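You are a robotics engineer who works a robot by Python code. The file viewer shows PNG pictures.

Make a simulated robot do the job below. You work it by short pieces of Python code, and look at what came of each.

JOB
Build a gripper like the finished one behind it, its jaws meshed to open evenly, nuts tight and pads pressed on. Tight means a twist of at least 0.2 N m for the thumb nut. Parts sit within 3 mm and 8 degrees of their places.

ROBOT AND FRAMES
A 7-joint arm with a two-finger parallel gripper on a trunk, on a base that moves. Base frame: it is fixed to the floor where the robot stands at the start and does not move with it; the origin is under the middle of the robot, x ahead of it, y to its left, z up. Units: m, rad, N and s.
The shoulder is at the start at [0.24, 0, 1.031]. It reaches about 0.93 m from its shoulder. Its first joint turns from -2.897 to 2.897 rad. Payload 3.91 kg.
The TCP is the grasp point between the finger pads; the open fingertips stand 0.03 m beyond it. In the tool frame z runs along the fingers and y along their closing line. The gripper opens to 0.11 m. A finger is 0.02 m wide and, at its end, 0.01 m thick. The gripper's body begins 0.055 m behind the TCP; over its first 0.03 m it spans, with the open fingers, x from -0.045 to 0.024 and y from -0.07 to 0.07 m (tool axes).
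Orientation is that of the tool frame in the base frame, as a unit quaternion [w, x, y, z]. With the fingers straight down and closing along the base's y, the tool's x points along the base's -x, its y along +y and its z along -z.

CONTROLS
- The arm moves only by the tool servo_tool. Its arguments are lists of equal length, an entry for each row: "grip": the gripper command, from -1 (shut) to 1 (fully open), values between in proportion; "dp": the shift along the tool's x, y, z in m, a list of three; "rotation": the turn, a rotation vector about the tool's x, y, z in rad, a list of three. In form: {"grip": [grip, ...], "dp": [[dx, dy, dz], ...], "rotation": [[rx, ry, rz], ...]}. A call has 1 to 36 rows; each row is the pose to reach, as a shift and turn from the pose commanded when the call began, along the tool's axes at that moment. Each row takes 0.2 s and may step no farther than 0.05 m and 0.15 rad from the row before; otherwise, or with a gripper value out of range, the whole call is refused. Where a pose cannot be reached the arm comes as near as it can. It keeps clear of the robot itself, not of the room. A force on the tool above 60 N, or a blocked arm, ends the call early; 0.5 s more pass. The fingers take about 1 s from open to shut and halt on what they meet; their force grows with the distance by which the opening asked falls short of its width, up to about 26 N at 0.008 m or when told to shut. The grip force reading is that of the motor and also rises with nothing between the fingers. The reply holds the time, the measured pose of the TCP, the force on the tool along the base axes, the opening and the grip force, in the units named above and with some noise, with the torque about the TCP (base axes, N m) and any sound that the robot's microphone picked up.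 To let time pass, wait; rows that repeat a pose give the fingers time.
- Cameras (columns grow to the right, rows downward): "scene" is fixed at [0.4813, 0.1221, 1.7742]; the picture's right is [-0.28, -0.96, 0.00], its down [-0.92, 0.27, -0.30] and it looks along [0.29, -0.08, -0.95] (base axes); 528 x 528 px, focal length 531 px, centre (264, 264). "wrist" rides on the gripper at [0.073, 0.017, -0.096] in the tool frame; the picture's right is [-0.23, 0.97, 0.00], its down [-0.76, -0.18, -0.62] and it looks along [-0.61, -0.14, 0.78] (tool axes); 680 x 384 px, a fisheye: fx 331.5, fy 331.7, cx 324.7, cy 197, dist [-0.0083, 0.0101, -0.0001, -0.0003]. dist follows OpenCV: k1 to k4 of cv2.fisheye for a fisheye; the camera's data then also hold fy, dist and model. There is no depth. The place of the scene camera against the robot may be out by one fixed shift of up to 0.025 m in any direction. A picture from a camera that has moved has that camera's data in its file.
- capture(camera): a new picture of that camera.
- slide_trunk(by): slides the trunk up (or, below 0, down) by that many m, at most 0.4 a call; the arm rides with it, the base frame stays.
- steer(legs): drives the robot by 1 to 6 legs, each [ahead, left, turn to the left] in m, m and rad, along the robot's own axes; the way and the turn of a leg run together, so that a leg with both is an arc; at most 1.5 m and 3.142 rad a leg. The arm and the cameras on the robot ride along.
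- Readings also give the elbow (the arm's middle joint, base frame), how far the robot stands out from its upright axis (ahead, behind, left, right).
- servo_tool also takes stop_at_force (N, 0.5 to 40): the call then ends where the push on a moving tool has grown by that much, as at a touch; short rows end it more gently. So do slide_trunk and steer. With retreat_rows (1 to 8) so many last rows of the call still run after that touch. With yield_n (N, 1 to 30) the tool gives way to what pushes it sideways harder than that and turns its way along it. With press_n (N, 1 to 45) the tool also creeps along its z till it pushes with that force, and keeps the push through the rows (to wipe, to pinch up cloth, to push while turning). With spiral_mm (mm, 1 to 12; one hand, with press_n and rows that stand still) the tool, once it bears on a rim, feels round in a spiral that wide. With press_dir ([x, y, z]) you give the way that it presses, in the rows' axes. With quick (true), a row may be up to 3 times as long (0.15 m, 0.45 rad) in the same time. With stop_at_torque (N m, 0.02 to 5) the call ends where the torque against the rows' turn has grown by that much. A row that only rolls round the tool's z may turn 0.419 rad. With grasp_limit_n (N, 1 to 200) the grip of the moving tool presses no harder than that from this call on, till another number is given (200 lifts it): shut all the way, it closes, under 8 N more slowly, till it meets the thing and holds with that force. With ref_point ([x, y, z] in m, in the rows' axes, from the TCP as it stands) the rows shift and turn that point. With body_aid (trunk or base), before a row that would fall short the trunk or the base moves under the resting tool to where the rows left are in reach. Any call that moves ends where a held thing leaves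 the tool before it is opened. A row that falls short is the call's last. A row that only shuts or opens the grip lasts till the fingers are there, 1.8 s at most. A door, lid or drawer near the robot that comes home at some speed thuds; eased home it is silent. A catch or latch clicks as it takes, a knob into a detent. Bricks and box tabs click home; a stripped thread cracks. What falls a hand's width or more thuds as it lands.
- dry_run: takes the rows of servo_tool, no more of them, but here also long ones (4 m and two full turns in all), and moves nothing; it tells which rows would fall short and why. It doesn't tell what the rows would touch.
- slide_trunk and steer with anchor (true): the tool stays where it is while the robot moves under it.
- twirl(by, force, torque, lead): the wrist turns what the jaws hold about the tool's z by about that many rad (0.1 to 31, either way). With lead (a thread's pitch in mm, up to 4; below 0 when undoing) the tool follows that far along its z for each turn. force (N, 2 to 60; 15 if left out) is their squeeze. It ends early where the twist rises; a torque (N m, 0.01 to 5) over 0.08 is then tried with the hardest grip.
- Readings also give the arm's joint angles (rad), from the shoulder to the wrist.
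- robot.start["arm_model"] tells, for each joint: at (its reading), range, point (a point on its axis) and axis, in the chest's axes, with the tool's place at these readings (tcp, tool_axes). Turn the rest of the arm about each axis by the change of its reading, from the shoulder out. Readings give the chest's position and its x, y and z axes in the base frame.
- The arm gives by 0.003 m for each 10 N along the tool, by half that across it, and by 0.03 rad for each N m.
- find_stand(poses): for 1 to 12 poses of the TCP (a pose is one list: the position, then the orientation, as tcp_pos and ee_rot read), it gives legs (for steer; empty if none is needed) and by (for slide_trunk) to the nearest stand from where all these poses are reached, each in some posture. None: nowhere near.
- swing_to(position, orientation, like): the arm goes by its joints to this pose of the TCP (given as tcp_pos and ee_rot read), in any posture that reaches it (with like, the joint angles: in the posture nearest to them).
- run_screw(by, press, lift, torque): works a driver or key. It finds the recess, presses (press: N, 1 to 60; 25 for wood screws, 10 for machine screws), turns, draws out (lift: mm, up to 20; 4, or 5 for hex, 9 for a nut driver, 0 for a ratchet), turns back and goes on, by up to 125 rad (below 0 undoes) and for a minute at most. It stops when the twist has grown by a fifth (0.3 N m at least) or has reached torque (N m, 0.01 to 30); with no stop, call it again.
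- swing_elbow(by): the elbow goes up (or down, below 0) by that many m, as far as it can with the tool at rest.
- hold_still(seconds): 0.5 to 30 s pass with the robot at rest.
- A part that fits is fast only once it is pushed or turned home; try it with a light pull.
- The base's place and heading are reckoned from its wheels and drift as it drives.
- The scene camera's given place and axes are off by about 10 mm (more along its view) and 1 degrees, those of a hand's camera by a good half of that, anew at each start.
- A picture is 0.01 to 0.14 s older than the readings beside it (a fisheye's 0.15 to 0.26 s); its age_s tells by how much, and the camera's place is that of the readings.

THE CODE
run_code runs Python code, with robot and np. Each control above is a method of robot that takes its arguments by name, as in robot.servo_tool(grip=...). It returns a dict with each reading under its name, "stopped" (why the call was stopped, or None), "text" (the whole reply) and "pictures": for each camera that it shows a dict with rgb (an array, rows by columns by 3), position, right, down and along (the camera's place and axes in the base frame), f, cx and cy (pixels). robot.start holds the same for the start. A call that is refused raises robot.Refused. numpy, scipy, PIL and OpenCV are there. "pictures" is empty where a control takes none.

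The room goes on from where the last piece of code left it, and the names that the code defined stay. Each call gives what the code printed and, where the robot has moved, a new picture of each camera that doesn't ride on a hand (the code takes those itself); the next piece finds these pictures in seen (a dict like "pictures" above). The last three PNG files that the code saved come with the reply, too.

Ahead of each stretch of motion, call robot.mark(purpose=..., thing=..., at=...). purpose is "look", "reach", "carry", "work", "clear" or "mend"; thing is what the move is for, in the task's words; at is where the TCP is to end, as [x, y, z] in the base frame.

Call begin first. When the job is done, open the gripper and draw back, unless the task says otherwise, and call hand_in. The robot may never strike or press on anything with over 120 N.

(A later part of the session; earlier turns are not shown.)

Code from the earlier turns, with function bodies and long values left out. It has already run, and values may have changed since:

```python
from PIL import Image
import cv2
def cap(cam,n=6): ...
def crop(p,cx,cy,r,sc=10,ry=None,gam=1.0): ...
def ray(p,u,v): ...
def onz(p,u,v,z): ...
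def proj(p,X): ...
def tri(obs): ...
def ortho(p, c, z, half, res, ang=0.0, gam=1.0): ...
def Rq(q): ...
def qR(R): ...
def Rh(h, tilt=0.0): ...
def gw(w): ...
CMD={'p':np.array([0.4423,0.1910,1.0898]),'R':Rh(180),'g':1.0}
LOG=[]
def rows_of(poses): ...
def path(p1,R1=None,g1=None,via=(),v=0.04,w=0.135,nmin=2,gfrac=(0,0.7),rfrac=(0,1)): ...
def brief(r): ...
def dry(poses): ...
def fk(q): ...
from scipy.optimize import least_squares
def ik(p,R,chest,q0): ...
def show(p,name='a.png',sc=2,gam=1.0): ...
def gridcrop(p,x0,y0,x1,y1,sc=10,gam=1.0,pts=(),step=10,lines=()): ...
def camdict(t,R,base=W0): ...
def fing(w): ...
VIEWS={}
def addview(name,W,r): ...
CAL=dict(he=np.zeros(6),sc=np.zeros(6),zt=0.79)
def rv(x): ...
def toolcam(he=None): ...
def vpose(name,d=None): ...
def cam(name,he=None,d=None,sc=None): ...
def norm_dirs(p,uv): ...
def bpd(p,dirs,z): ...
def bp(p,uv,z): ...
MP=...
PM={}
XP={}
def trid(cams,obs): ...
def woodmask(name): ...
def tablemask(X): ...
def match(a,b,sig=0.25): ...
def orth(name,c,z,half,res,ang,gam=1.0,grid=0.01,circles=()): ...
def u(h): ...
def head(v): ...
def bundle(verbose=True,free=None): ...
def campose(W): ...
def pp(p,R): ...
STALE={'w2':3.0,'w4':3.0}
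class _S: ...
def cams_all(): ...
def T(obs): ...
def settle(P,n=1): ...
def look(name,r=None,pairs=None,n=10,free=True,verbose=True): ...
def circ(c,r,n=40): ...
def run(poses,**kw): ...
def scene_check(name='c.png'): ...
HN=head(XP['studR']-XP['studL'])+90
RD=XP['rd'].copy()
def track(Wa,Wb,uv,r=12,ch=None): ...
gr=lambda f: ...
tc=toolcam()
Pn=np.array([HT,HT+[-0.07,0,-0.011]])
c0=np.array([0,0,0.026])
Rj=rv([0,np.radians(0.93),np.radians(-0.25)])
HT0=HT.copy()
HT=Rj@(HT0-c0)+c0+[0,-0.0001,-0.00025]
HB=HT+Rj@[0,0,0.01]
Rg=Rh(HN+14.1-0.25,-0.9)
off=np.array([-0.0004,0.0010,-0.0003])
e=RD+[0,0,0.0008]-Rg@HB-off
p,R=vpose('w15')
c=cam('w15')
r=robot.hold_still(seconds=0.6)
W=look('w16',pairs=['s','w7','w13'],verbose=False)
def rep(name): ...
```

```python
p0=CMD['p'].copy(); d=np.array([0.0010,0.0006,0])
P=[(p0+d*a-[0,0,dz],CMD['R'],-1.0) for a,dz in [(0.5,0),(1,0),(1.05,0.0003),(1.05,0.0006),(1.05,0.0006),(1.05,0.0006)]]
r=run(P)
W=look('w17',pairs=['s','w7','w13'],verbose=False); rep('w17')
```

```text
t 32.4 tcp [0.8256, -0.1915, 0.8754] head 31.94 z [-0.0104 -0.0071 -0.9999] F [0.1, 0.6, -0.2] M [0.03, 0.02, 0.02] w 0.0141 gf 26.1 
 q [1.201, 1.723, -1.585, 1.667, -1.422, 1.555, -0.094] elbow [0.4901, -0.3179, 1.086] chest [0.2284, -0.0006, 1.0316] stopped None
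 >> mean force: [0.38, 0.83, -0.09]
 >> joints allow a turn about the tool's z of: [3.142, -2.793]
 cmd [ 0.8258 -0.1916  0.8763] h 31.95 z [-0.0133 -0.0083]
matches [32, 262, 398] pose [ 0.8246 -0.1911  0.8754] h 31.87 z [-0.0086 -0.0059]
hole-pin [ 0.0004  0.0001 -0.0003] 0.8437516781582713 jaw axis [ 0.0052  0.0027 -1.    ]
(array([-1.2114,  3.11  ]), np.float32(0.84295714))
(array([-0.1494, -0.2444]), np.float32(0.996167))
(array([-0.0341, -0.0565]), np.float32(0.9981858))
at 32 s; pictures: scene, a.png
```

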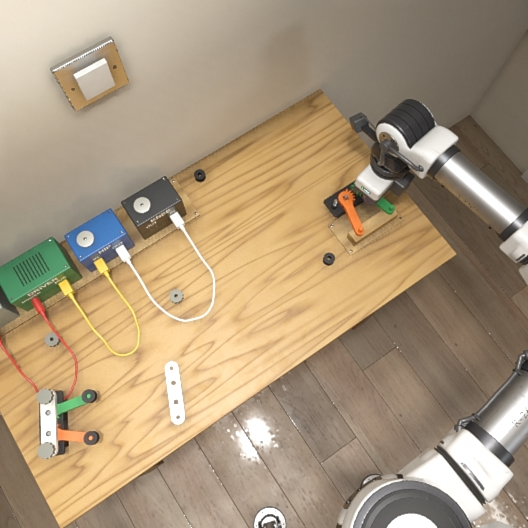

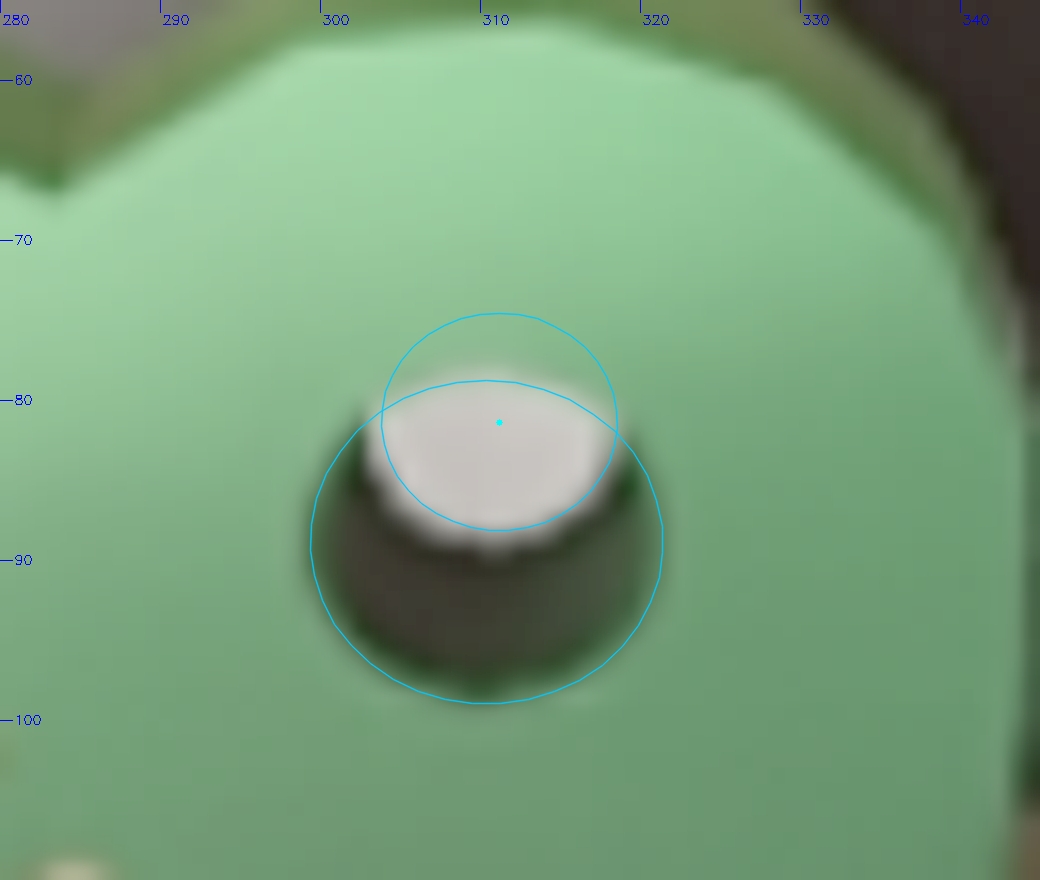

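```python
p0=CMD['p'].copy()
P=[(p0-[0,0,dz],CMD['R'],-1.0) for dz in [0.0012,0.0024,0.0034,0.0044,0.0054,0.0064,0.008,0.010,0.012,0.0135,0.0145,0.0152]]
r=run(P,stop_at_force=5)
W=look('w18',pairs=['s','w7','w13'],verbose=False); rep('w18')
gridcrop(W,140,10,420,250,5,0.7).save('a.png')
```

```text
t 35.2 tcp [0.8254, -0.1909, 0.8614] head 31.80 z [-0.0066 -0.006  -1.    ] F [2.1, 0.4, 2.9] M [0.01, -0.04, -0.01] w 0.0141 gf 25.6 
 q [1.203, 1.705, -1.604, 1.674, -1.442, 1.534, -0.089] elbow [0.4867, -0.319, 1.0762] chest [0.2283, -0.0006, 1.0316] stopped None
 >> joints allow a turn about the tool's z of: [3.142, -2.793]
 cmd [ 0.8258 -0.1916  0.8611] h 31.95 z [-0.0133 -0.0083]
matches [21, 229, 293] pose [ 0.8249 -0.1911  0.8616] h 31.85 z [-0.0067 -0.0061]
hole-pin [ 0.0008  0.0001 -0.014 ] 0.8300522842513016 jaw axis [ 0.007   0.0025 -1.    ]
(array([ 7.8656, -8.8185]), np.float32(0.55126965))
(array([-1.4844, -0.5121]), np.float32(0.9072789))
(array([-0.1265, -0.0561]), np.float32(0.9950605))
at 35 s; pictures: scene, a.png
```

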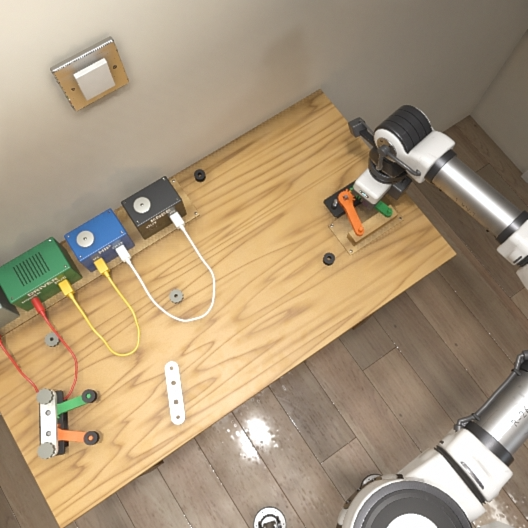

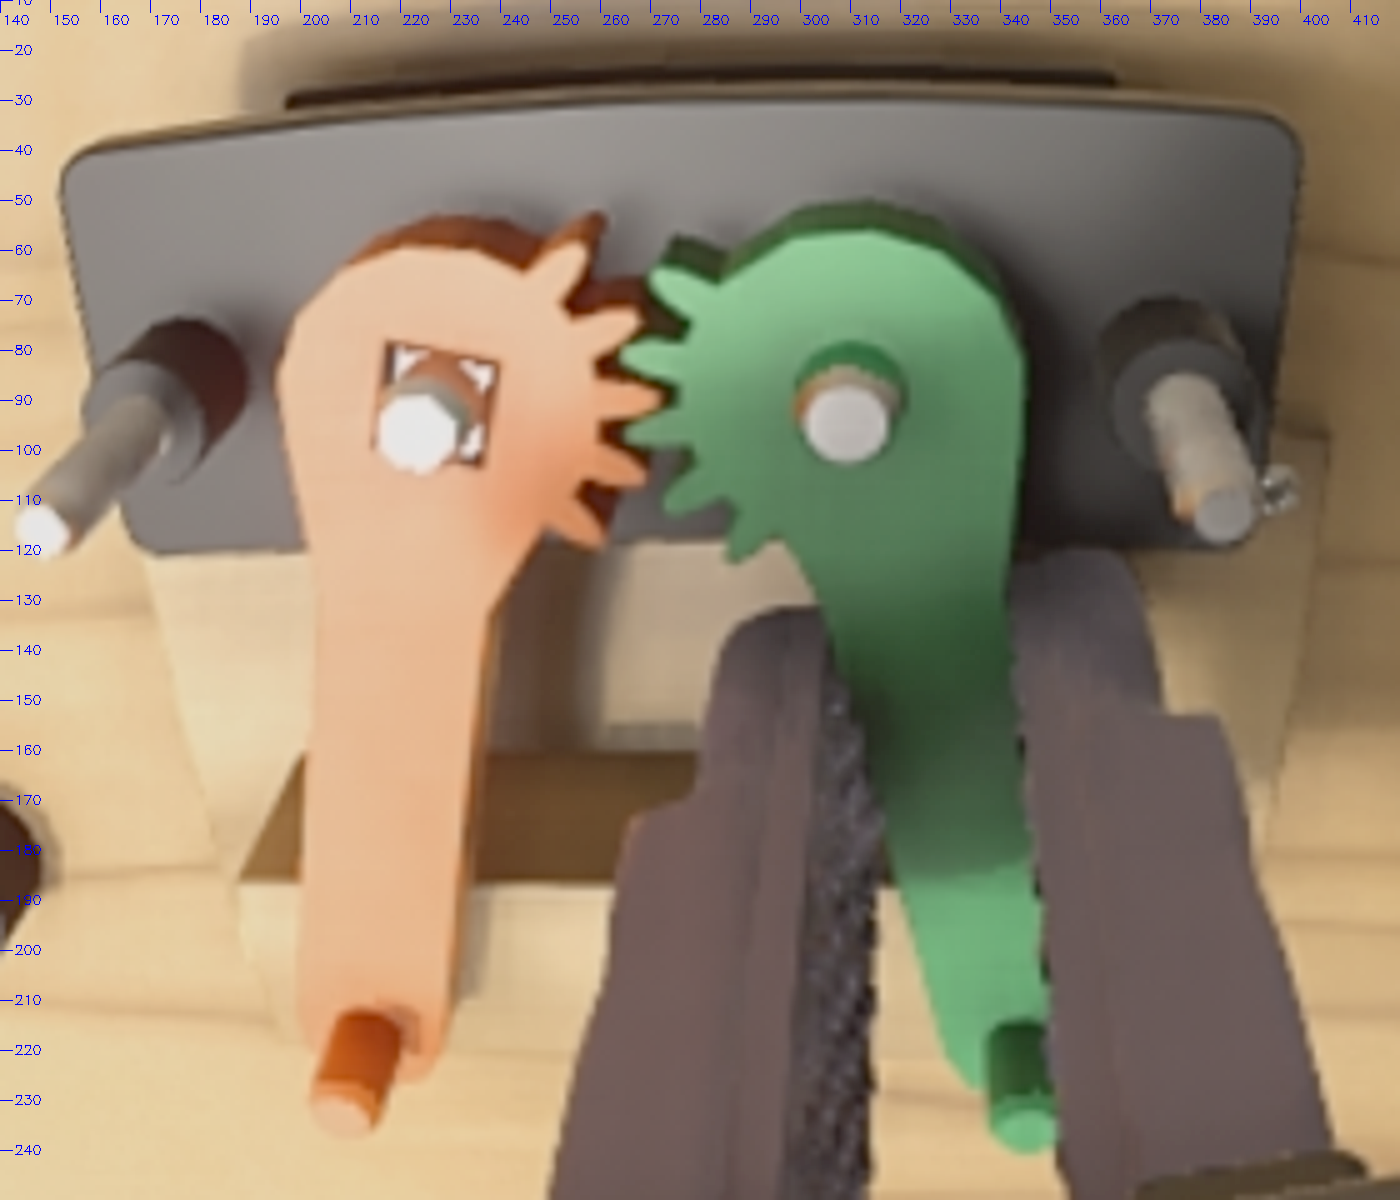

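```python
MP['studL']['w13']=(168.5,92.0); MP['sq']['w13']=(235.8,77.3); MP['studR']['w13']=(379.3,90.3)
MP['studL']['w18']=(148.5,116.5); MP['sq']['w18']=(223.6,96.6); MP['studR']['w18']=(384.7,112.7); MP['rd']['w18']=(309.1,94.6)
robot.mark(purpose='clear',thing='green jaw',at=[0.8258,-0.1916,0.89])
run([(CMD['p'],CMD['R'],gw(0.027))])
Wg=look('w19',pairs=['s','w7','w13'],verbose=False)
g=(XP['b2']+XP['b3'])/2; hb=head(XP['b1']-XP['b3']); print(g,hb)
robot.mark(purpose='reach',thing='white cover bar',at=[g[0],g[1],0.831])
p0=CMD['p'].copy()
P=settle(path([g[0],g[1]-0.0008,0.845],Rh(hb),gw(0.044),via=[p0+[-0.001,0,0.024],p0+[-0.022,0.025,0.052],(g[0]+0.035,g[1]-0.06,0.89)],v=0.045,gfrac=(0.3,0.7),rfrac=(0.2,0.9)))
dry(P); r=run(P)
W=look('w20',pairs=['s','w1','w11'],verbose=False)
c=cam('w20')
gridcrop(W,230,10,430,250,5,1,proj(c,[XP[k] for k in('b1','b2','b3','b4')])).save('a.png'); show(W,'b.png')
Image.fromarray(orth('w19',(RD+XP['sq'])/2-0.03*u(HN),0.8397,0.06,0.0001,HN,0.7)).save('c.png')
```

```text
t 36.0 tcp [0.8242, -0.1915, 0.8599] head 31.69 z [-0.0135 -0.0038 -0.9999] F [-0.5, 0.5, 0.2] M [0.03, 0.02, 0.02] w 0.0274 gf 0.1 
 q [1.197, 1.703, -1.606, 1.667, -1.438, 1.539, -0.093] elbow [0.4883, -0.32, 1.0792] chest [0.2284, -0.0006, 1.0316] stopped None
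 >> mean force: [0.15, -0.38, 0.64]
 >> joints allow a turn about the tool's z of: [3.142, -2.793]
 cmd [ 0.8258 -0.1916  0.8611] h 31.95 z [-0.0133 -0.0083]
matches [20, 223, 301] pose [ 0.8245 -0.1908  0.8604] h 31.83 z [-0.0148 -0.0039]
[0.5853 0.2475 0.8072] -5.498397703465779
18 rows; every row is in reach
t 39.8 tcp [0.5838, 0.2463, 0.8431] head -5.50 z [ 0.004  -0.0002 -1.    ] F [0.0, -0.8, 0.2] M [-0.01, 0.01, 0.01] w 0.045 gf 0.0 
 q [0.379, 1.894, -1.663, 2.307, -1.391, 1.292, 1.983] elbow [0.6582, -0.0928, 1.1439] chest [0.2284, -0.0006, 1.0318] stopped None
 >> joints allow a turn about the tool's z of: [1.047, -4.887]
 cmd [0.5853 0.2467 0.845 ] h -5.50 z [0. 0.]
matches [20, 30, 189] pose [0.5861 0.2449 0.8444] h -5.34 z [ 0.0028 -0.0019]
at 40 s; pictures: scene, a.png, b.png, c.png
```

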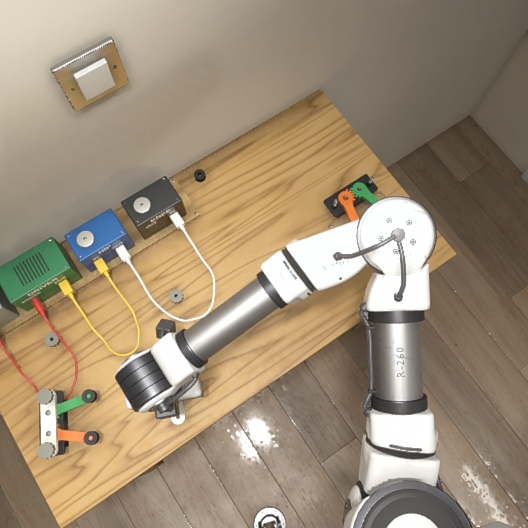

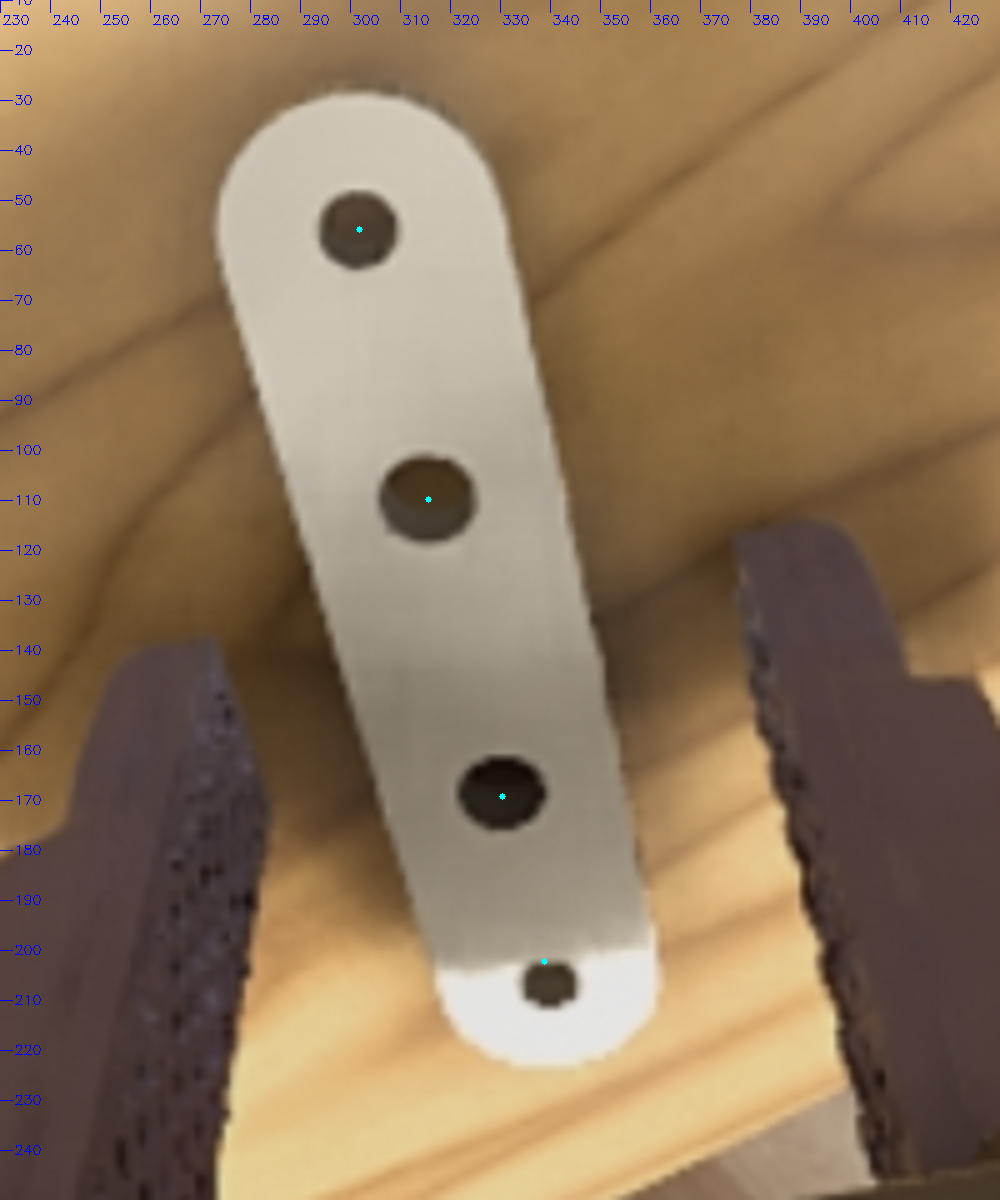

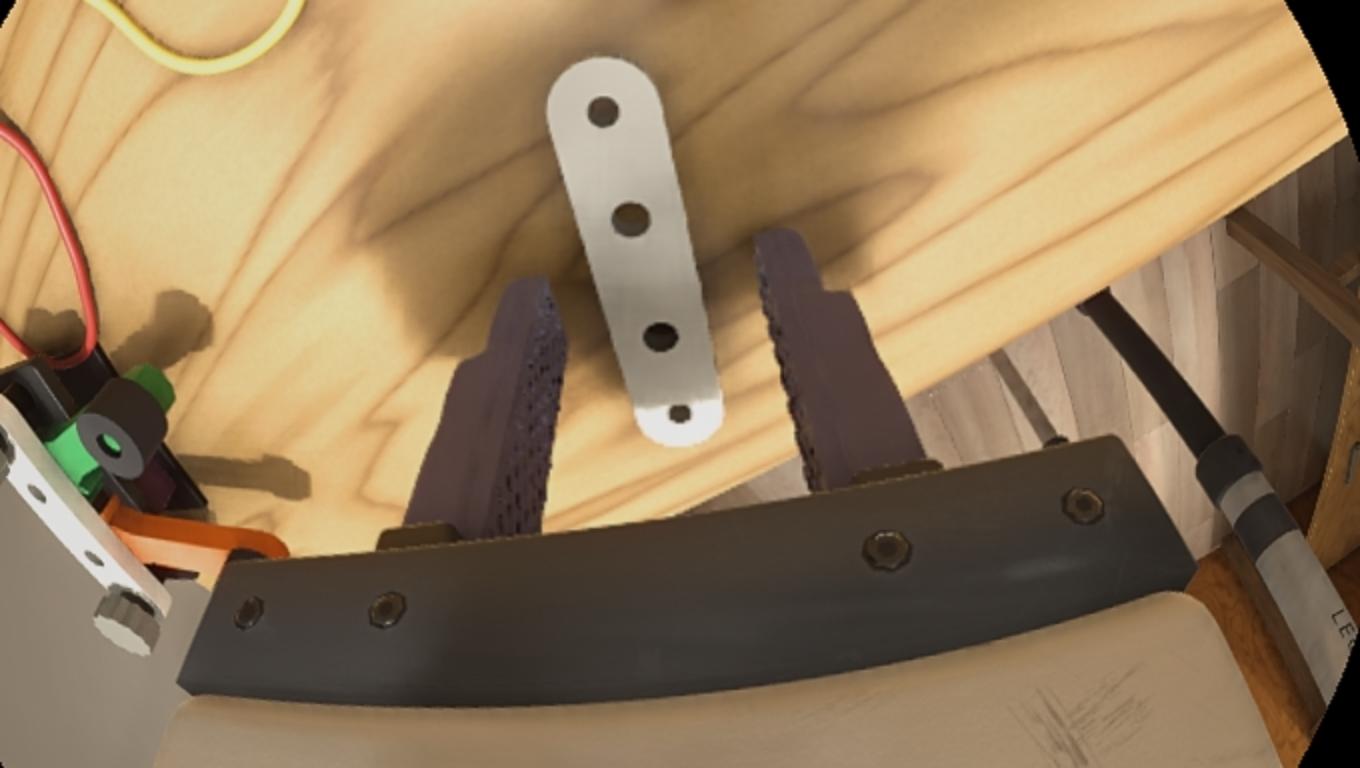

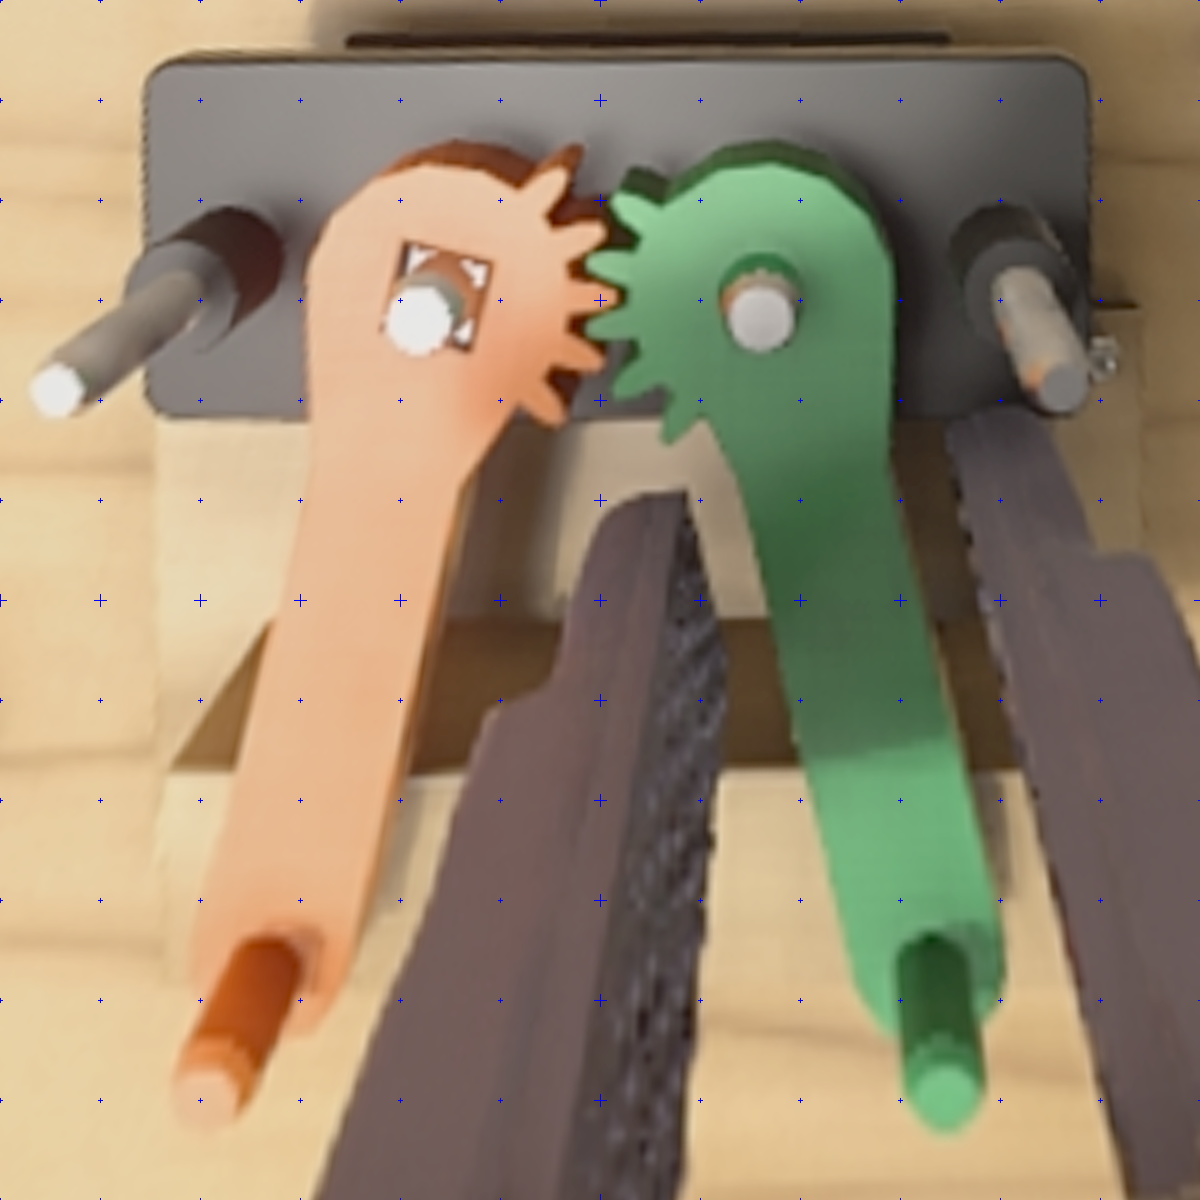

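```python
CMD['p']=CMD['p']+[-0.0011,0,-0.0014]
STALE['w20']=2.5
for k,uv in zip(('b1','b2','b3','b4'),[(301.6,55.9),(315.5,109.8),(330.3,168.5),(340,206.6)]): MP[k]['w20']=uv
g=np.array([0.5853,0.2470,0.8311])
P=path(g,g1=gw(0.04),v=0.008,nmin=3); P+=[(g,CMD['R'],-1.0)]
r=run(P)
W=look('w21',pairs=['s','w11','w20'],verbose=False)
gridcrop(W,240,10,420,250,5,1).save('a.png')
def blob(W,uv,r,dark=True):
    x0,y0=int(uv[0]-r),int(uv[1]-r); n=2*r+1
    g=cv2.resize(W['f32'][y0:y0+n,x0:x0+n].mean(2).astype(np.float32),None,fx=8,fy=8,interpolation=cv2.INTER_CUBIC)
    t=(np.percentile(g,12)+np.percentile(g,88))/2; m=((g<t) if dark else (g>t)).astype(np.uint8)
    cs,_=cv2.findContours(m,cv2.RETR_EXTERNAL,cv2.CHAIN_APPROX_NONE); c=max(cs,key=lambda c:cv2.pointPolygonTest(c,(n*4,n*4),True))
    (cx,cy),ax,an=cv2.fitEllipse(c); return np.array([x0+(cx+.5)/8,y0+(cy+.5)/8]),np.array(ax)/8
c=cam('w21'); uv=proj(c,[XP[k] for k in('b1','b2','b3','b4')]); print(uv)
BU=[blob(W,q,rr) for q,rr in zip(uv,(13,15,13,9))]; print(BU)
p,R=vpose('w21'); BT=(bp(c,[b[0] for b in BU],CAL['zt']+0.008)-p)@R; print(BT)
```

```text
t 41.2 tcp [0.585, 0.2471, 0.8324] head -5.50 z [ 0.004  -0.0002 -1.    ] F [-0.1, -0.1, 0.6] M [-0.01, 0.03, -0.01] w 0.023 gf 26.3 
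 q [0.37, 1.88, -1.695, 2.306, -1.421, 1.276, 1.99] elbow [0.6622, -0.0916, 1.1351] chest [0.2284, -0.0006, 1.0318] stopped None
 >> joints allow a turn about the tool's z of: [1.047, -4.887]
 cmd [0.5853 0.247  0.8311] h -5.50 z [0. 0.]
matches [21, 187, 577] pose [0.5859 0.2466 0.8318] h -5.30 z [0.0028 0.0011]
[[303.9578  62.1067]
 [318.833  120.5227]
 [334.3096 182.6917]
 [344.0671 221.514 ]]
[(array([306.3181,  62.0926]), array([16.5006, 17.6768])), (array([321.0435, 120.3112]), array([19.0637, 21.465 ])), (array([336.1982, 182.2477]), array([15.1316, 18.7589])), (array([345.763 , 221.2864]), array([10.1315, 12.755 ]))]
[[ 0.0411  0.0003  0.0245]
 [ 0.0156  0.0002  0.0245]
 [-0.0167  0.0001  0.0244]
 [-0.042   0.0002  0.0243]]
at 41 s; pictures: scene, a.png
```

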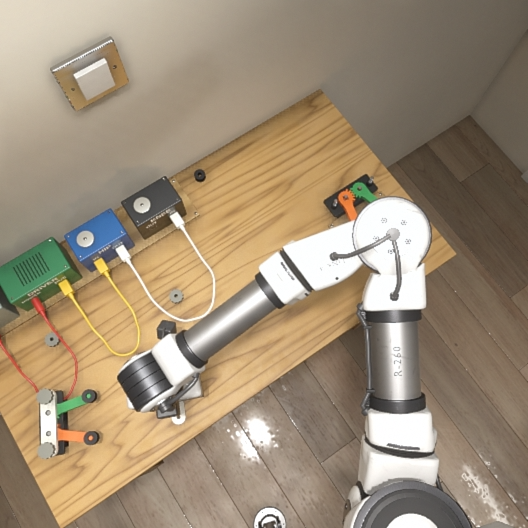

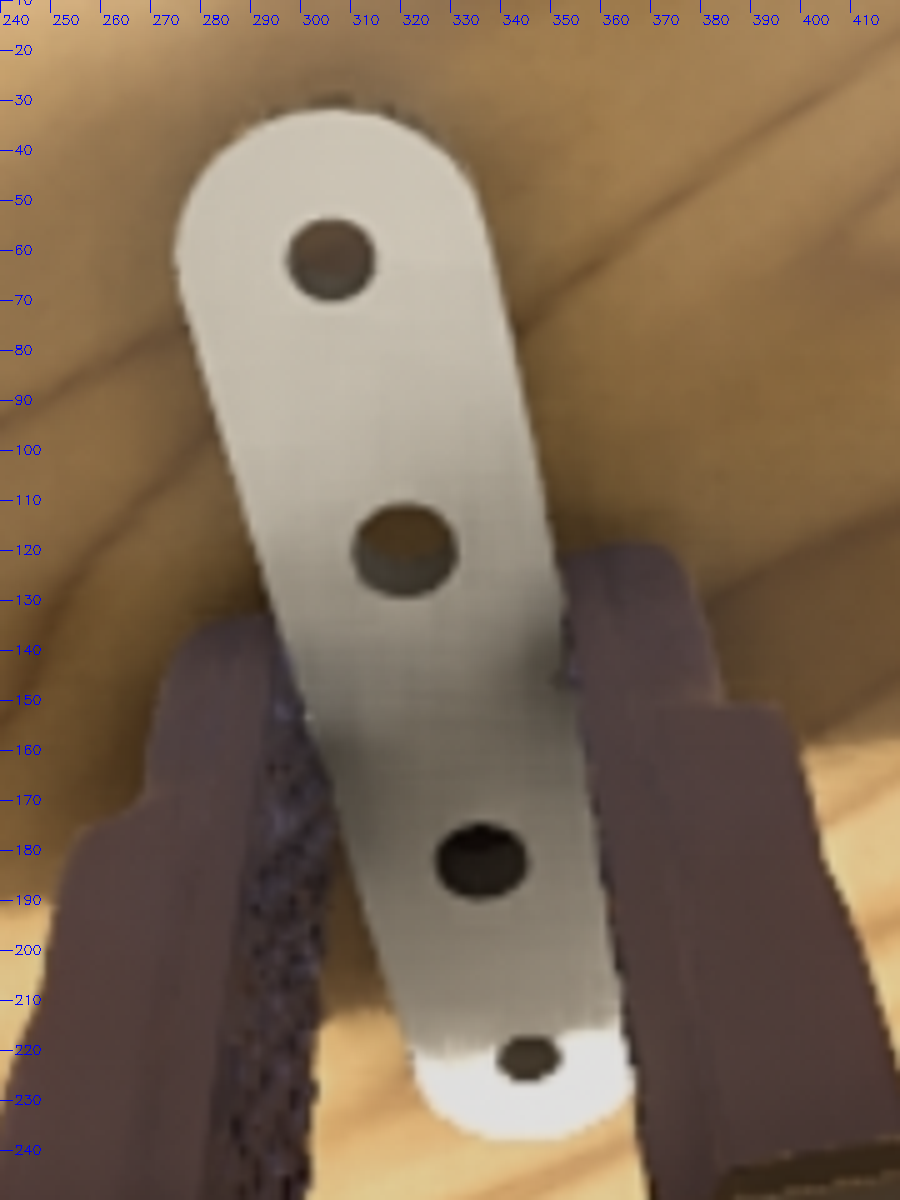

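```python
for n in ['w8','w9','w14','w15','w16','w17']:
    for k in [k for k in PM if n in k]: del PM[k]
    OLD=globals().setdefault('OLD',{}); OLD[n]=VIEWS.pop(n)
bundle()
for k in['studL','sq','rd','studR','b1','b2','b3','b4']: print(k,*T(MP[k]))
print([np.linalg.norm((XP[k]-XP['studL'])[:2]) for k in('sq','rd','studR')],[np.linalg.norm((XP[k]-XP['b1'])[:2]) for k in('b2','b3','b4')])
p,R=vpose('w21'); print(pp(p,R)); BT=(bp(cam('w21'),[b[0] for b in BU],CAL['zt']+0.008)-p)@R; print(BT)
tc=toolcam()
def barpts(x,L=0.042,l=0.0164): return x[:3]+np.outer([L,l,-l,-L],rv([0,x[3],x[4]])[:,0])
sol=least_squares(lambda x:(proj(tc,barpts(x))-[b[0] for b in BU]).ravel(),[0,0,0.025,0,0]); print(sol.x,sol.fun)
```

```text
he [ 0.0008 -0.0029 -0.0031 -0.0009 -0.0085 -0.0153] +- [0.0003 0.0002 0.0007 0.0006 0.0007 0.0011]
sc [ 0.0055  0.0035 -0.0258 -0.0098  0.0024  0.0098]
zt,fw,fz,fy [0.7995 0.0097 0.03   0.001 ] +- [0.0007 0.0001 0.0005 0.0002]
rms fo 0.94 mp 0.68 pm {('s', 'w21'): (21, 0.16), ('w11', 'w21'): (187, 0.41), ('w20', 'w21'): (577, 0.46)}
w18 [ 0.15  0.02 -0.2   0.04 -0.47  0.11]
w19 [ 0.16  0.13  0.73 -0.11  0.7   0.47]
w20 [ 2.17 -2.01  1.16 -1.73  1.07  1.62]
w21 [ 0.56 -0.21 -0.68  0.87  1.46  1.68]
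studL [ 0.832  -0.119   0.8587] [0.42 0.1  0.25 0.2  0.26 0.16 0.66]
sq [ 0.84   -0.1434  0.8445] [0.65 0.51 0.47 0.08 0.24 0.26]
rd [ 0.8503 -0.1746  0.8443] [0.36 0.43 0.29 0.29 0.34]
studR [ 0.8584 -0.1993  0.8583] [0.88 0.93 0.59 0.53 0.34 0.29]
b1 [0.6271 0.2436 0.8073] [0.15 0.18 0.03 0.04]
b2 [0.6014 0.2461 0.8071] [0.22 0.22 0.08 0.04]
b3 [0.5691 0.2491 0.8073] [0.29 0.11 0.31 0.23]
b4 [0.5435 0.2515 0.8068] [0.14 0.24 0.03]
[np.float64(0.025759847160983305), np.float64(0.058582797555526075), np.float64(0.08455517621146591)] [np.float64(0.02573536552972174), np.float64(0.05821836553118171), np.float64(0.08391012176919847)]
[0.5857 0.2468 0.8316] h -5.30 z [0.0034 0.0007]
[[ 0.0413  0.0003  0.0243]
 [ 0.0158  0.0003  0.0242]
 [-0.0166  0.0002  0.0241]
 [-0.0419  0.0002  0.024 ]]
[-0.0007  0.0002  0.0246  0.0089  0.0028] [ 0.0042  0.0344 -0.0485 -0.0915  0.1101  0.1037 -0.0665 -0.0465]
at 41 s; pictures: none, as the robot has not moved
```

```python
BC=np.array([-0.0005,0.0002,0.0244]); BT=BC+np.outer([0.042,0.0164,-0.0164,-0.042],[1,0.002,0]); BB=BT+[0,0,0.008]
SL,SR=XP['studL'].copy(),XP['studR'].copy(); MID=(SL+SR)/2; hs=head(SR-SL); print(hs,MID)
Rb=Rh(hs+0.1); e=MID+[0,0,0.0045]-Rb@(BC+[0,0,0.008])-[0.0003,0,0.0005]
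robot.mark(purpose='carry',thing='white cover bar',at=[e[0],e[1],0.873])
p0=CMD['p'].copy()
P=settle(path(e,Rb,via=[p0+[0.006,-0.014,0.035],(0.72,0.03,0.925),e+[-0.012,0.018,0.016]],v=0.045,rfrac=(0.08,0.88)),2)
dry(P); r=run(P)
W=look('w22',pairs=['s','w7','w13'],verbose=False)
def repb(name):
    W=VIEWS[name]['W'];p,R=vpose(name); print('R',p+R@BB[0]-SR,'L',p+R@BB[3]-SL)
    c=cam(name)
    gridcrop(W,200,0,540,260,4,0.7,proj(c,[SL,SR,XP['sq'],XP['rd']]),lines=[proj(c,circ(x,0.003)) for x in(SL,SR)]).save('a.png')
    print([blob(W,b[0],rr)[0]-b[0] for b,rr in zip(BU,(13,15,13,9))])
    Image.fromarray(orth(name,MID-0.03*u(HN),0.8397,0.06,0.0001,HN,0.7)).save('b.png')
repb('w22')
```

```text
-71.85481977435907 [ 0.8452 -0.1591  0.8585]
19 rows; every row is in reach
t 45.1 tcp [0.8451, -0.1577, 0.8947] head -71.61 z [ 0.004   0.0021 -1.    ] F [0.3, -0.4, -0.1] M [0.02, -0.02, -0.03] w 0.023 gf 26.2 
 q [1.121, 1.803, -1.616, 1.63, -1.342, 1.51, 1.749] elbow [0.512, -0.3019, 1.112] chest [0.2284, -0.0006, 1.0317] stopped None
 >> mean force: [-0.14, -0.06, -0.2]
 >> joints allow a turn about the tool's z of: [1.396, -4.712]
 cmd [ 0.8452 -0.1596  0.8949] h -71.75 z [0. 0.]
matches [56, 11, 54] pose [ 0.8453 -0.1581  0.8945] h -71.69 z [0.0049 0.0002]
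R [-0.0002  0.0018  0.0039] L [-0.      0.0012  0.0033]
[array([-0.1017,  0.0016]), array([-0.0127, -0.2089]), array([-0.4502, -0.1767]), array([-0.1046,  0.574 ])]
at 45 s; pictures: scene, a.png, b.png
```

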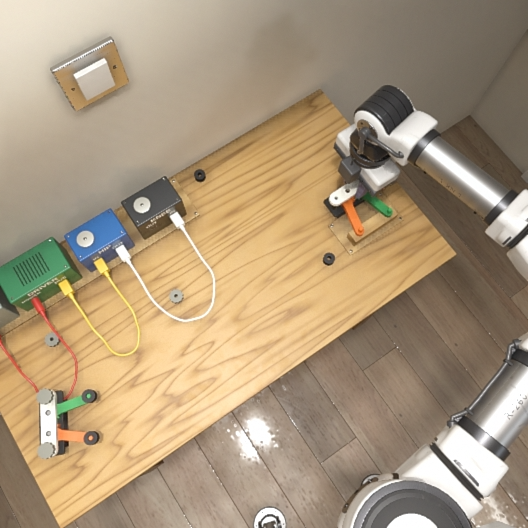

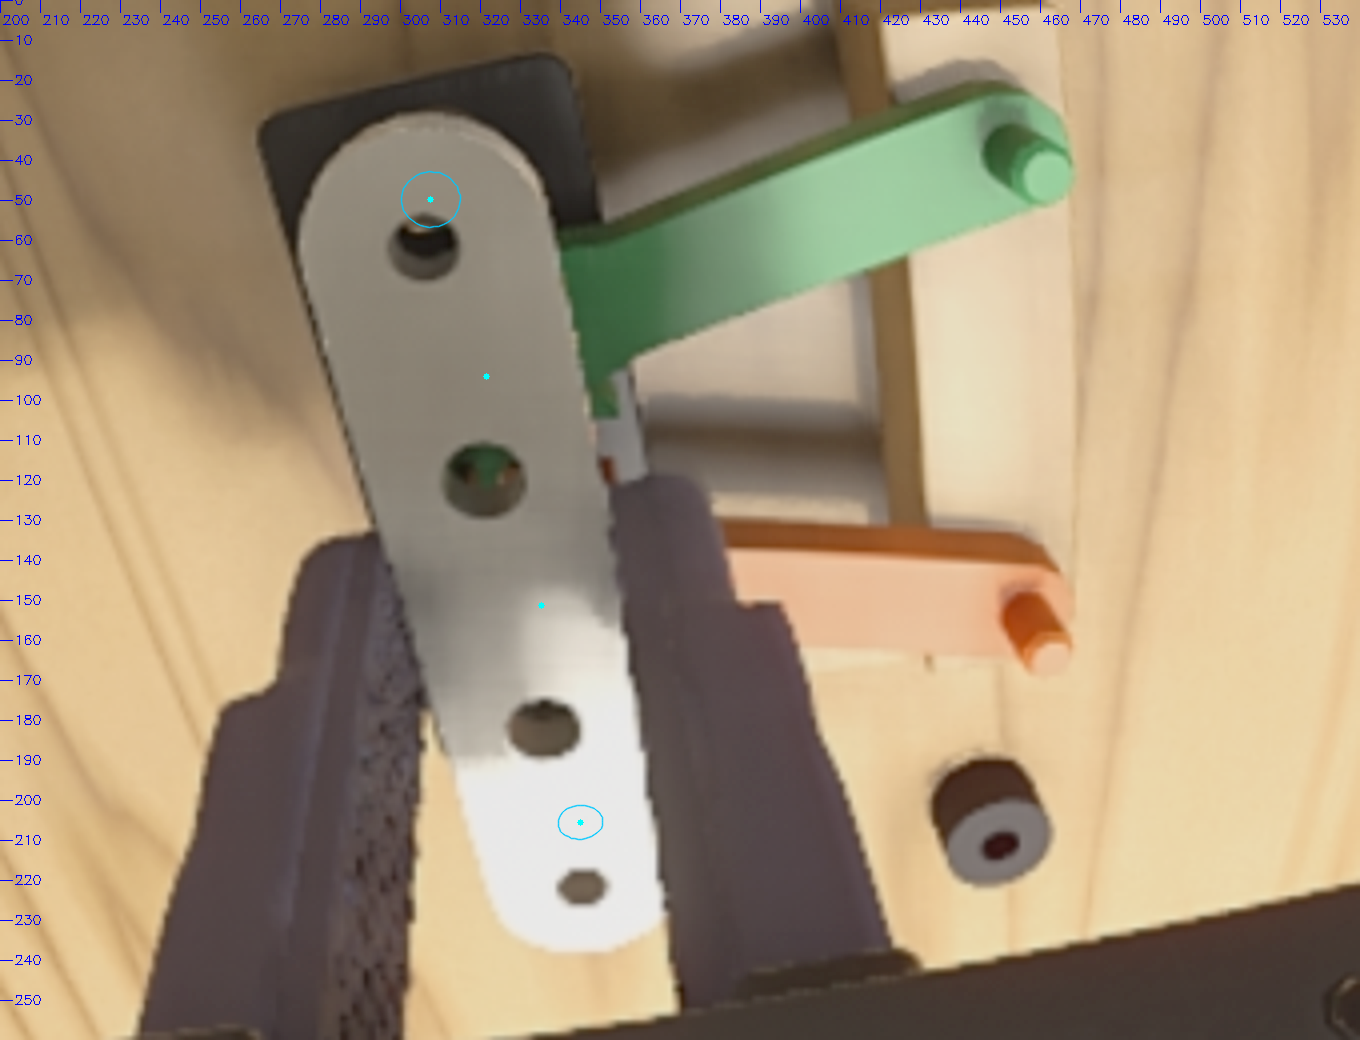

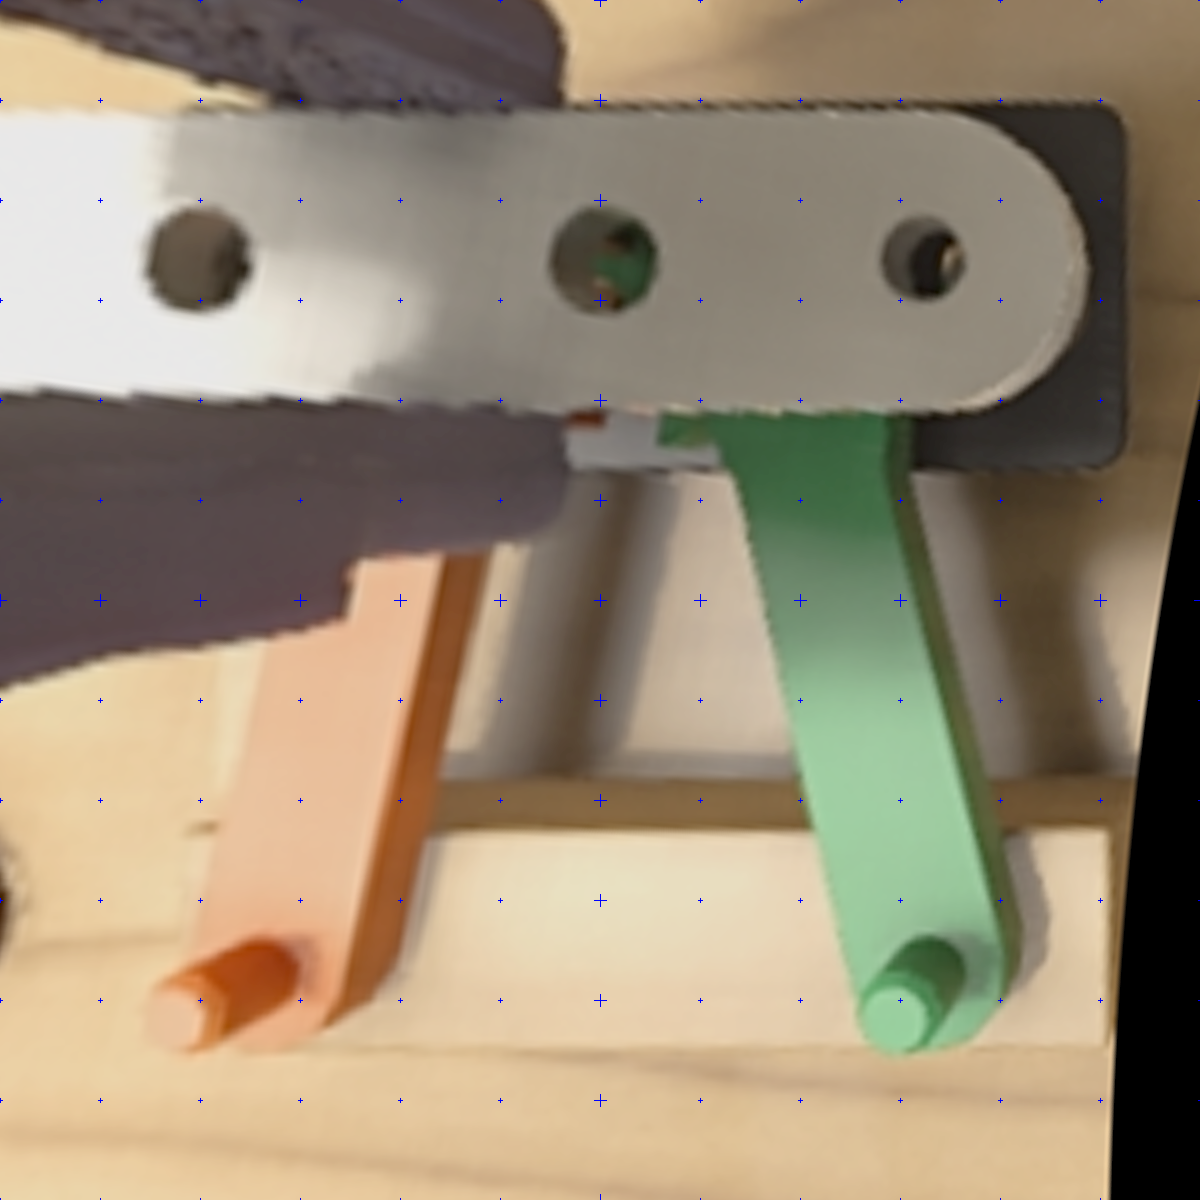

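```python
def from_orth(name,c,z,half,res,ang,px):
    o=(int(2*half/res)-1)/2; X=np.array([c[0],c[1],z])+(o-px[1])*res*u(ang)+(o-px[0])*res*u(ang+90); return tuple(proj(cam(name),X)[0])
cc=(RD+XP['sq'])/2-0.03*u(HN)
MP['gtip']={'w19':from_orth('w19',cc,0.8397,0.06,0.0001,HN,(946,1098)),'w22':(461.3,44.2)}
MP['otip']={'w18':(208.5,233.0),'w13':(216,206.7),'w22':(461.8,163.7)}
MP['pad1']['w22']=(450.0,211.3)
bundle(False,free=['w22'])
for k in['gtip','otip','pad1']: print(k,*T(MP[k]))
p,R=vpose('w22'); eR,eL=p+R@BB[0]-SR,p+R@BB[3]-SL; print(eR,eL)
d=-(eR+eL)/2; d[2]=0; p0=CMD['p'].copy()
P=[(p0+d*a-[0,0,dz],CMD['R'],-1.0) for a,dz in [(0.7,0.0002),(1,0.0008),(1,0.0016),(1,0.0024),(1,0.0028),(1,0.0028)]]
r=run(P,stop_at_force=5)
W=look('w23',pairs=['s','w13','w22'],verbose=False); repb('w23')
```

```text
gtip [ 0.7917 -0.2113  0.8518] [0.28 0.25]
otip [ 0.7709 -0.1482  0.8512] [0.12 0.66 0.71]
pad1 [ 0.7428 -0.083   0.8131] [0.36 0.03 0.16 0.21 0.07]
[-0.0002  0.0018  0.0039] [-0.0001  0.0013  0.0034]
t 46.5 tcp [0.8455, -0.1614, 0.8926] head -71.61 z [ 0.004   0.0021 -1.    ] F [0.1, 0.4, 0.2] M [-0.01, 0.01, 0.02] w 0.023 gf 26.8 
 q [1.122, 1.801, -1.62, 1.627, -1.346, 1.508, 1.744] elbow [0.5113, -0.2996, 1.114] chest [0.2284, -0.0006, 1.0317] stopped None
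 >> joints allow a turn about the tool's z of: [1.396, -4.712]
 cmd [ 0.8454 -0.1611  0.8921] h -71.75 z [0. 0.]
matches [55, 53, 460] pose [ 0.8456 -0.1604  0.8927] h -71.72 z [ 0.0052 -0.0003]
R [ 0.0002 -0.0005  0.0021] L [ 0.0003 -0.0011  0.0015]
[array([-0.1484, -0.0147]), array([-0.0669, -0.2146]), array([-0.4638, -0.2093]), array([-0.1162,  0.5782])]
at 47 s; pictures: scene, a.png, b.png
```

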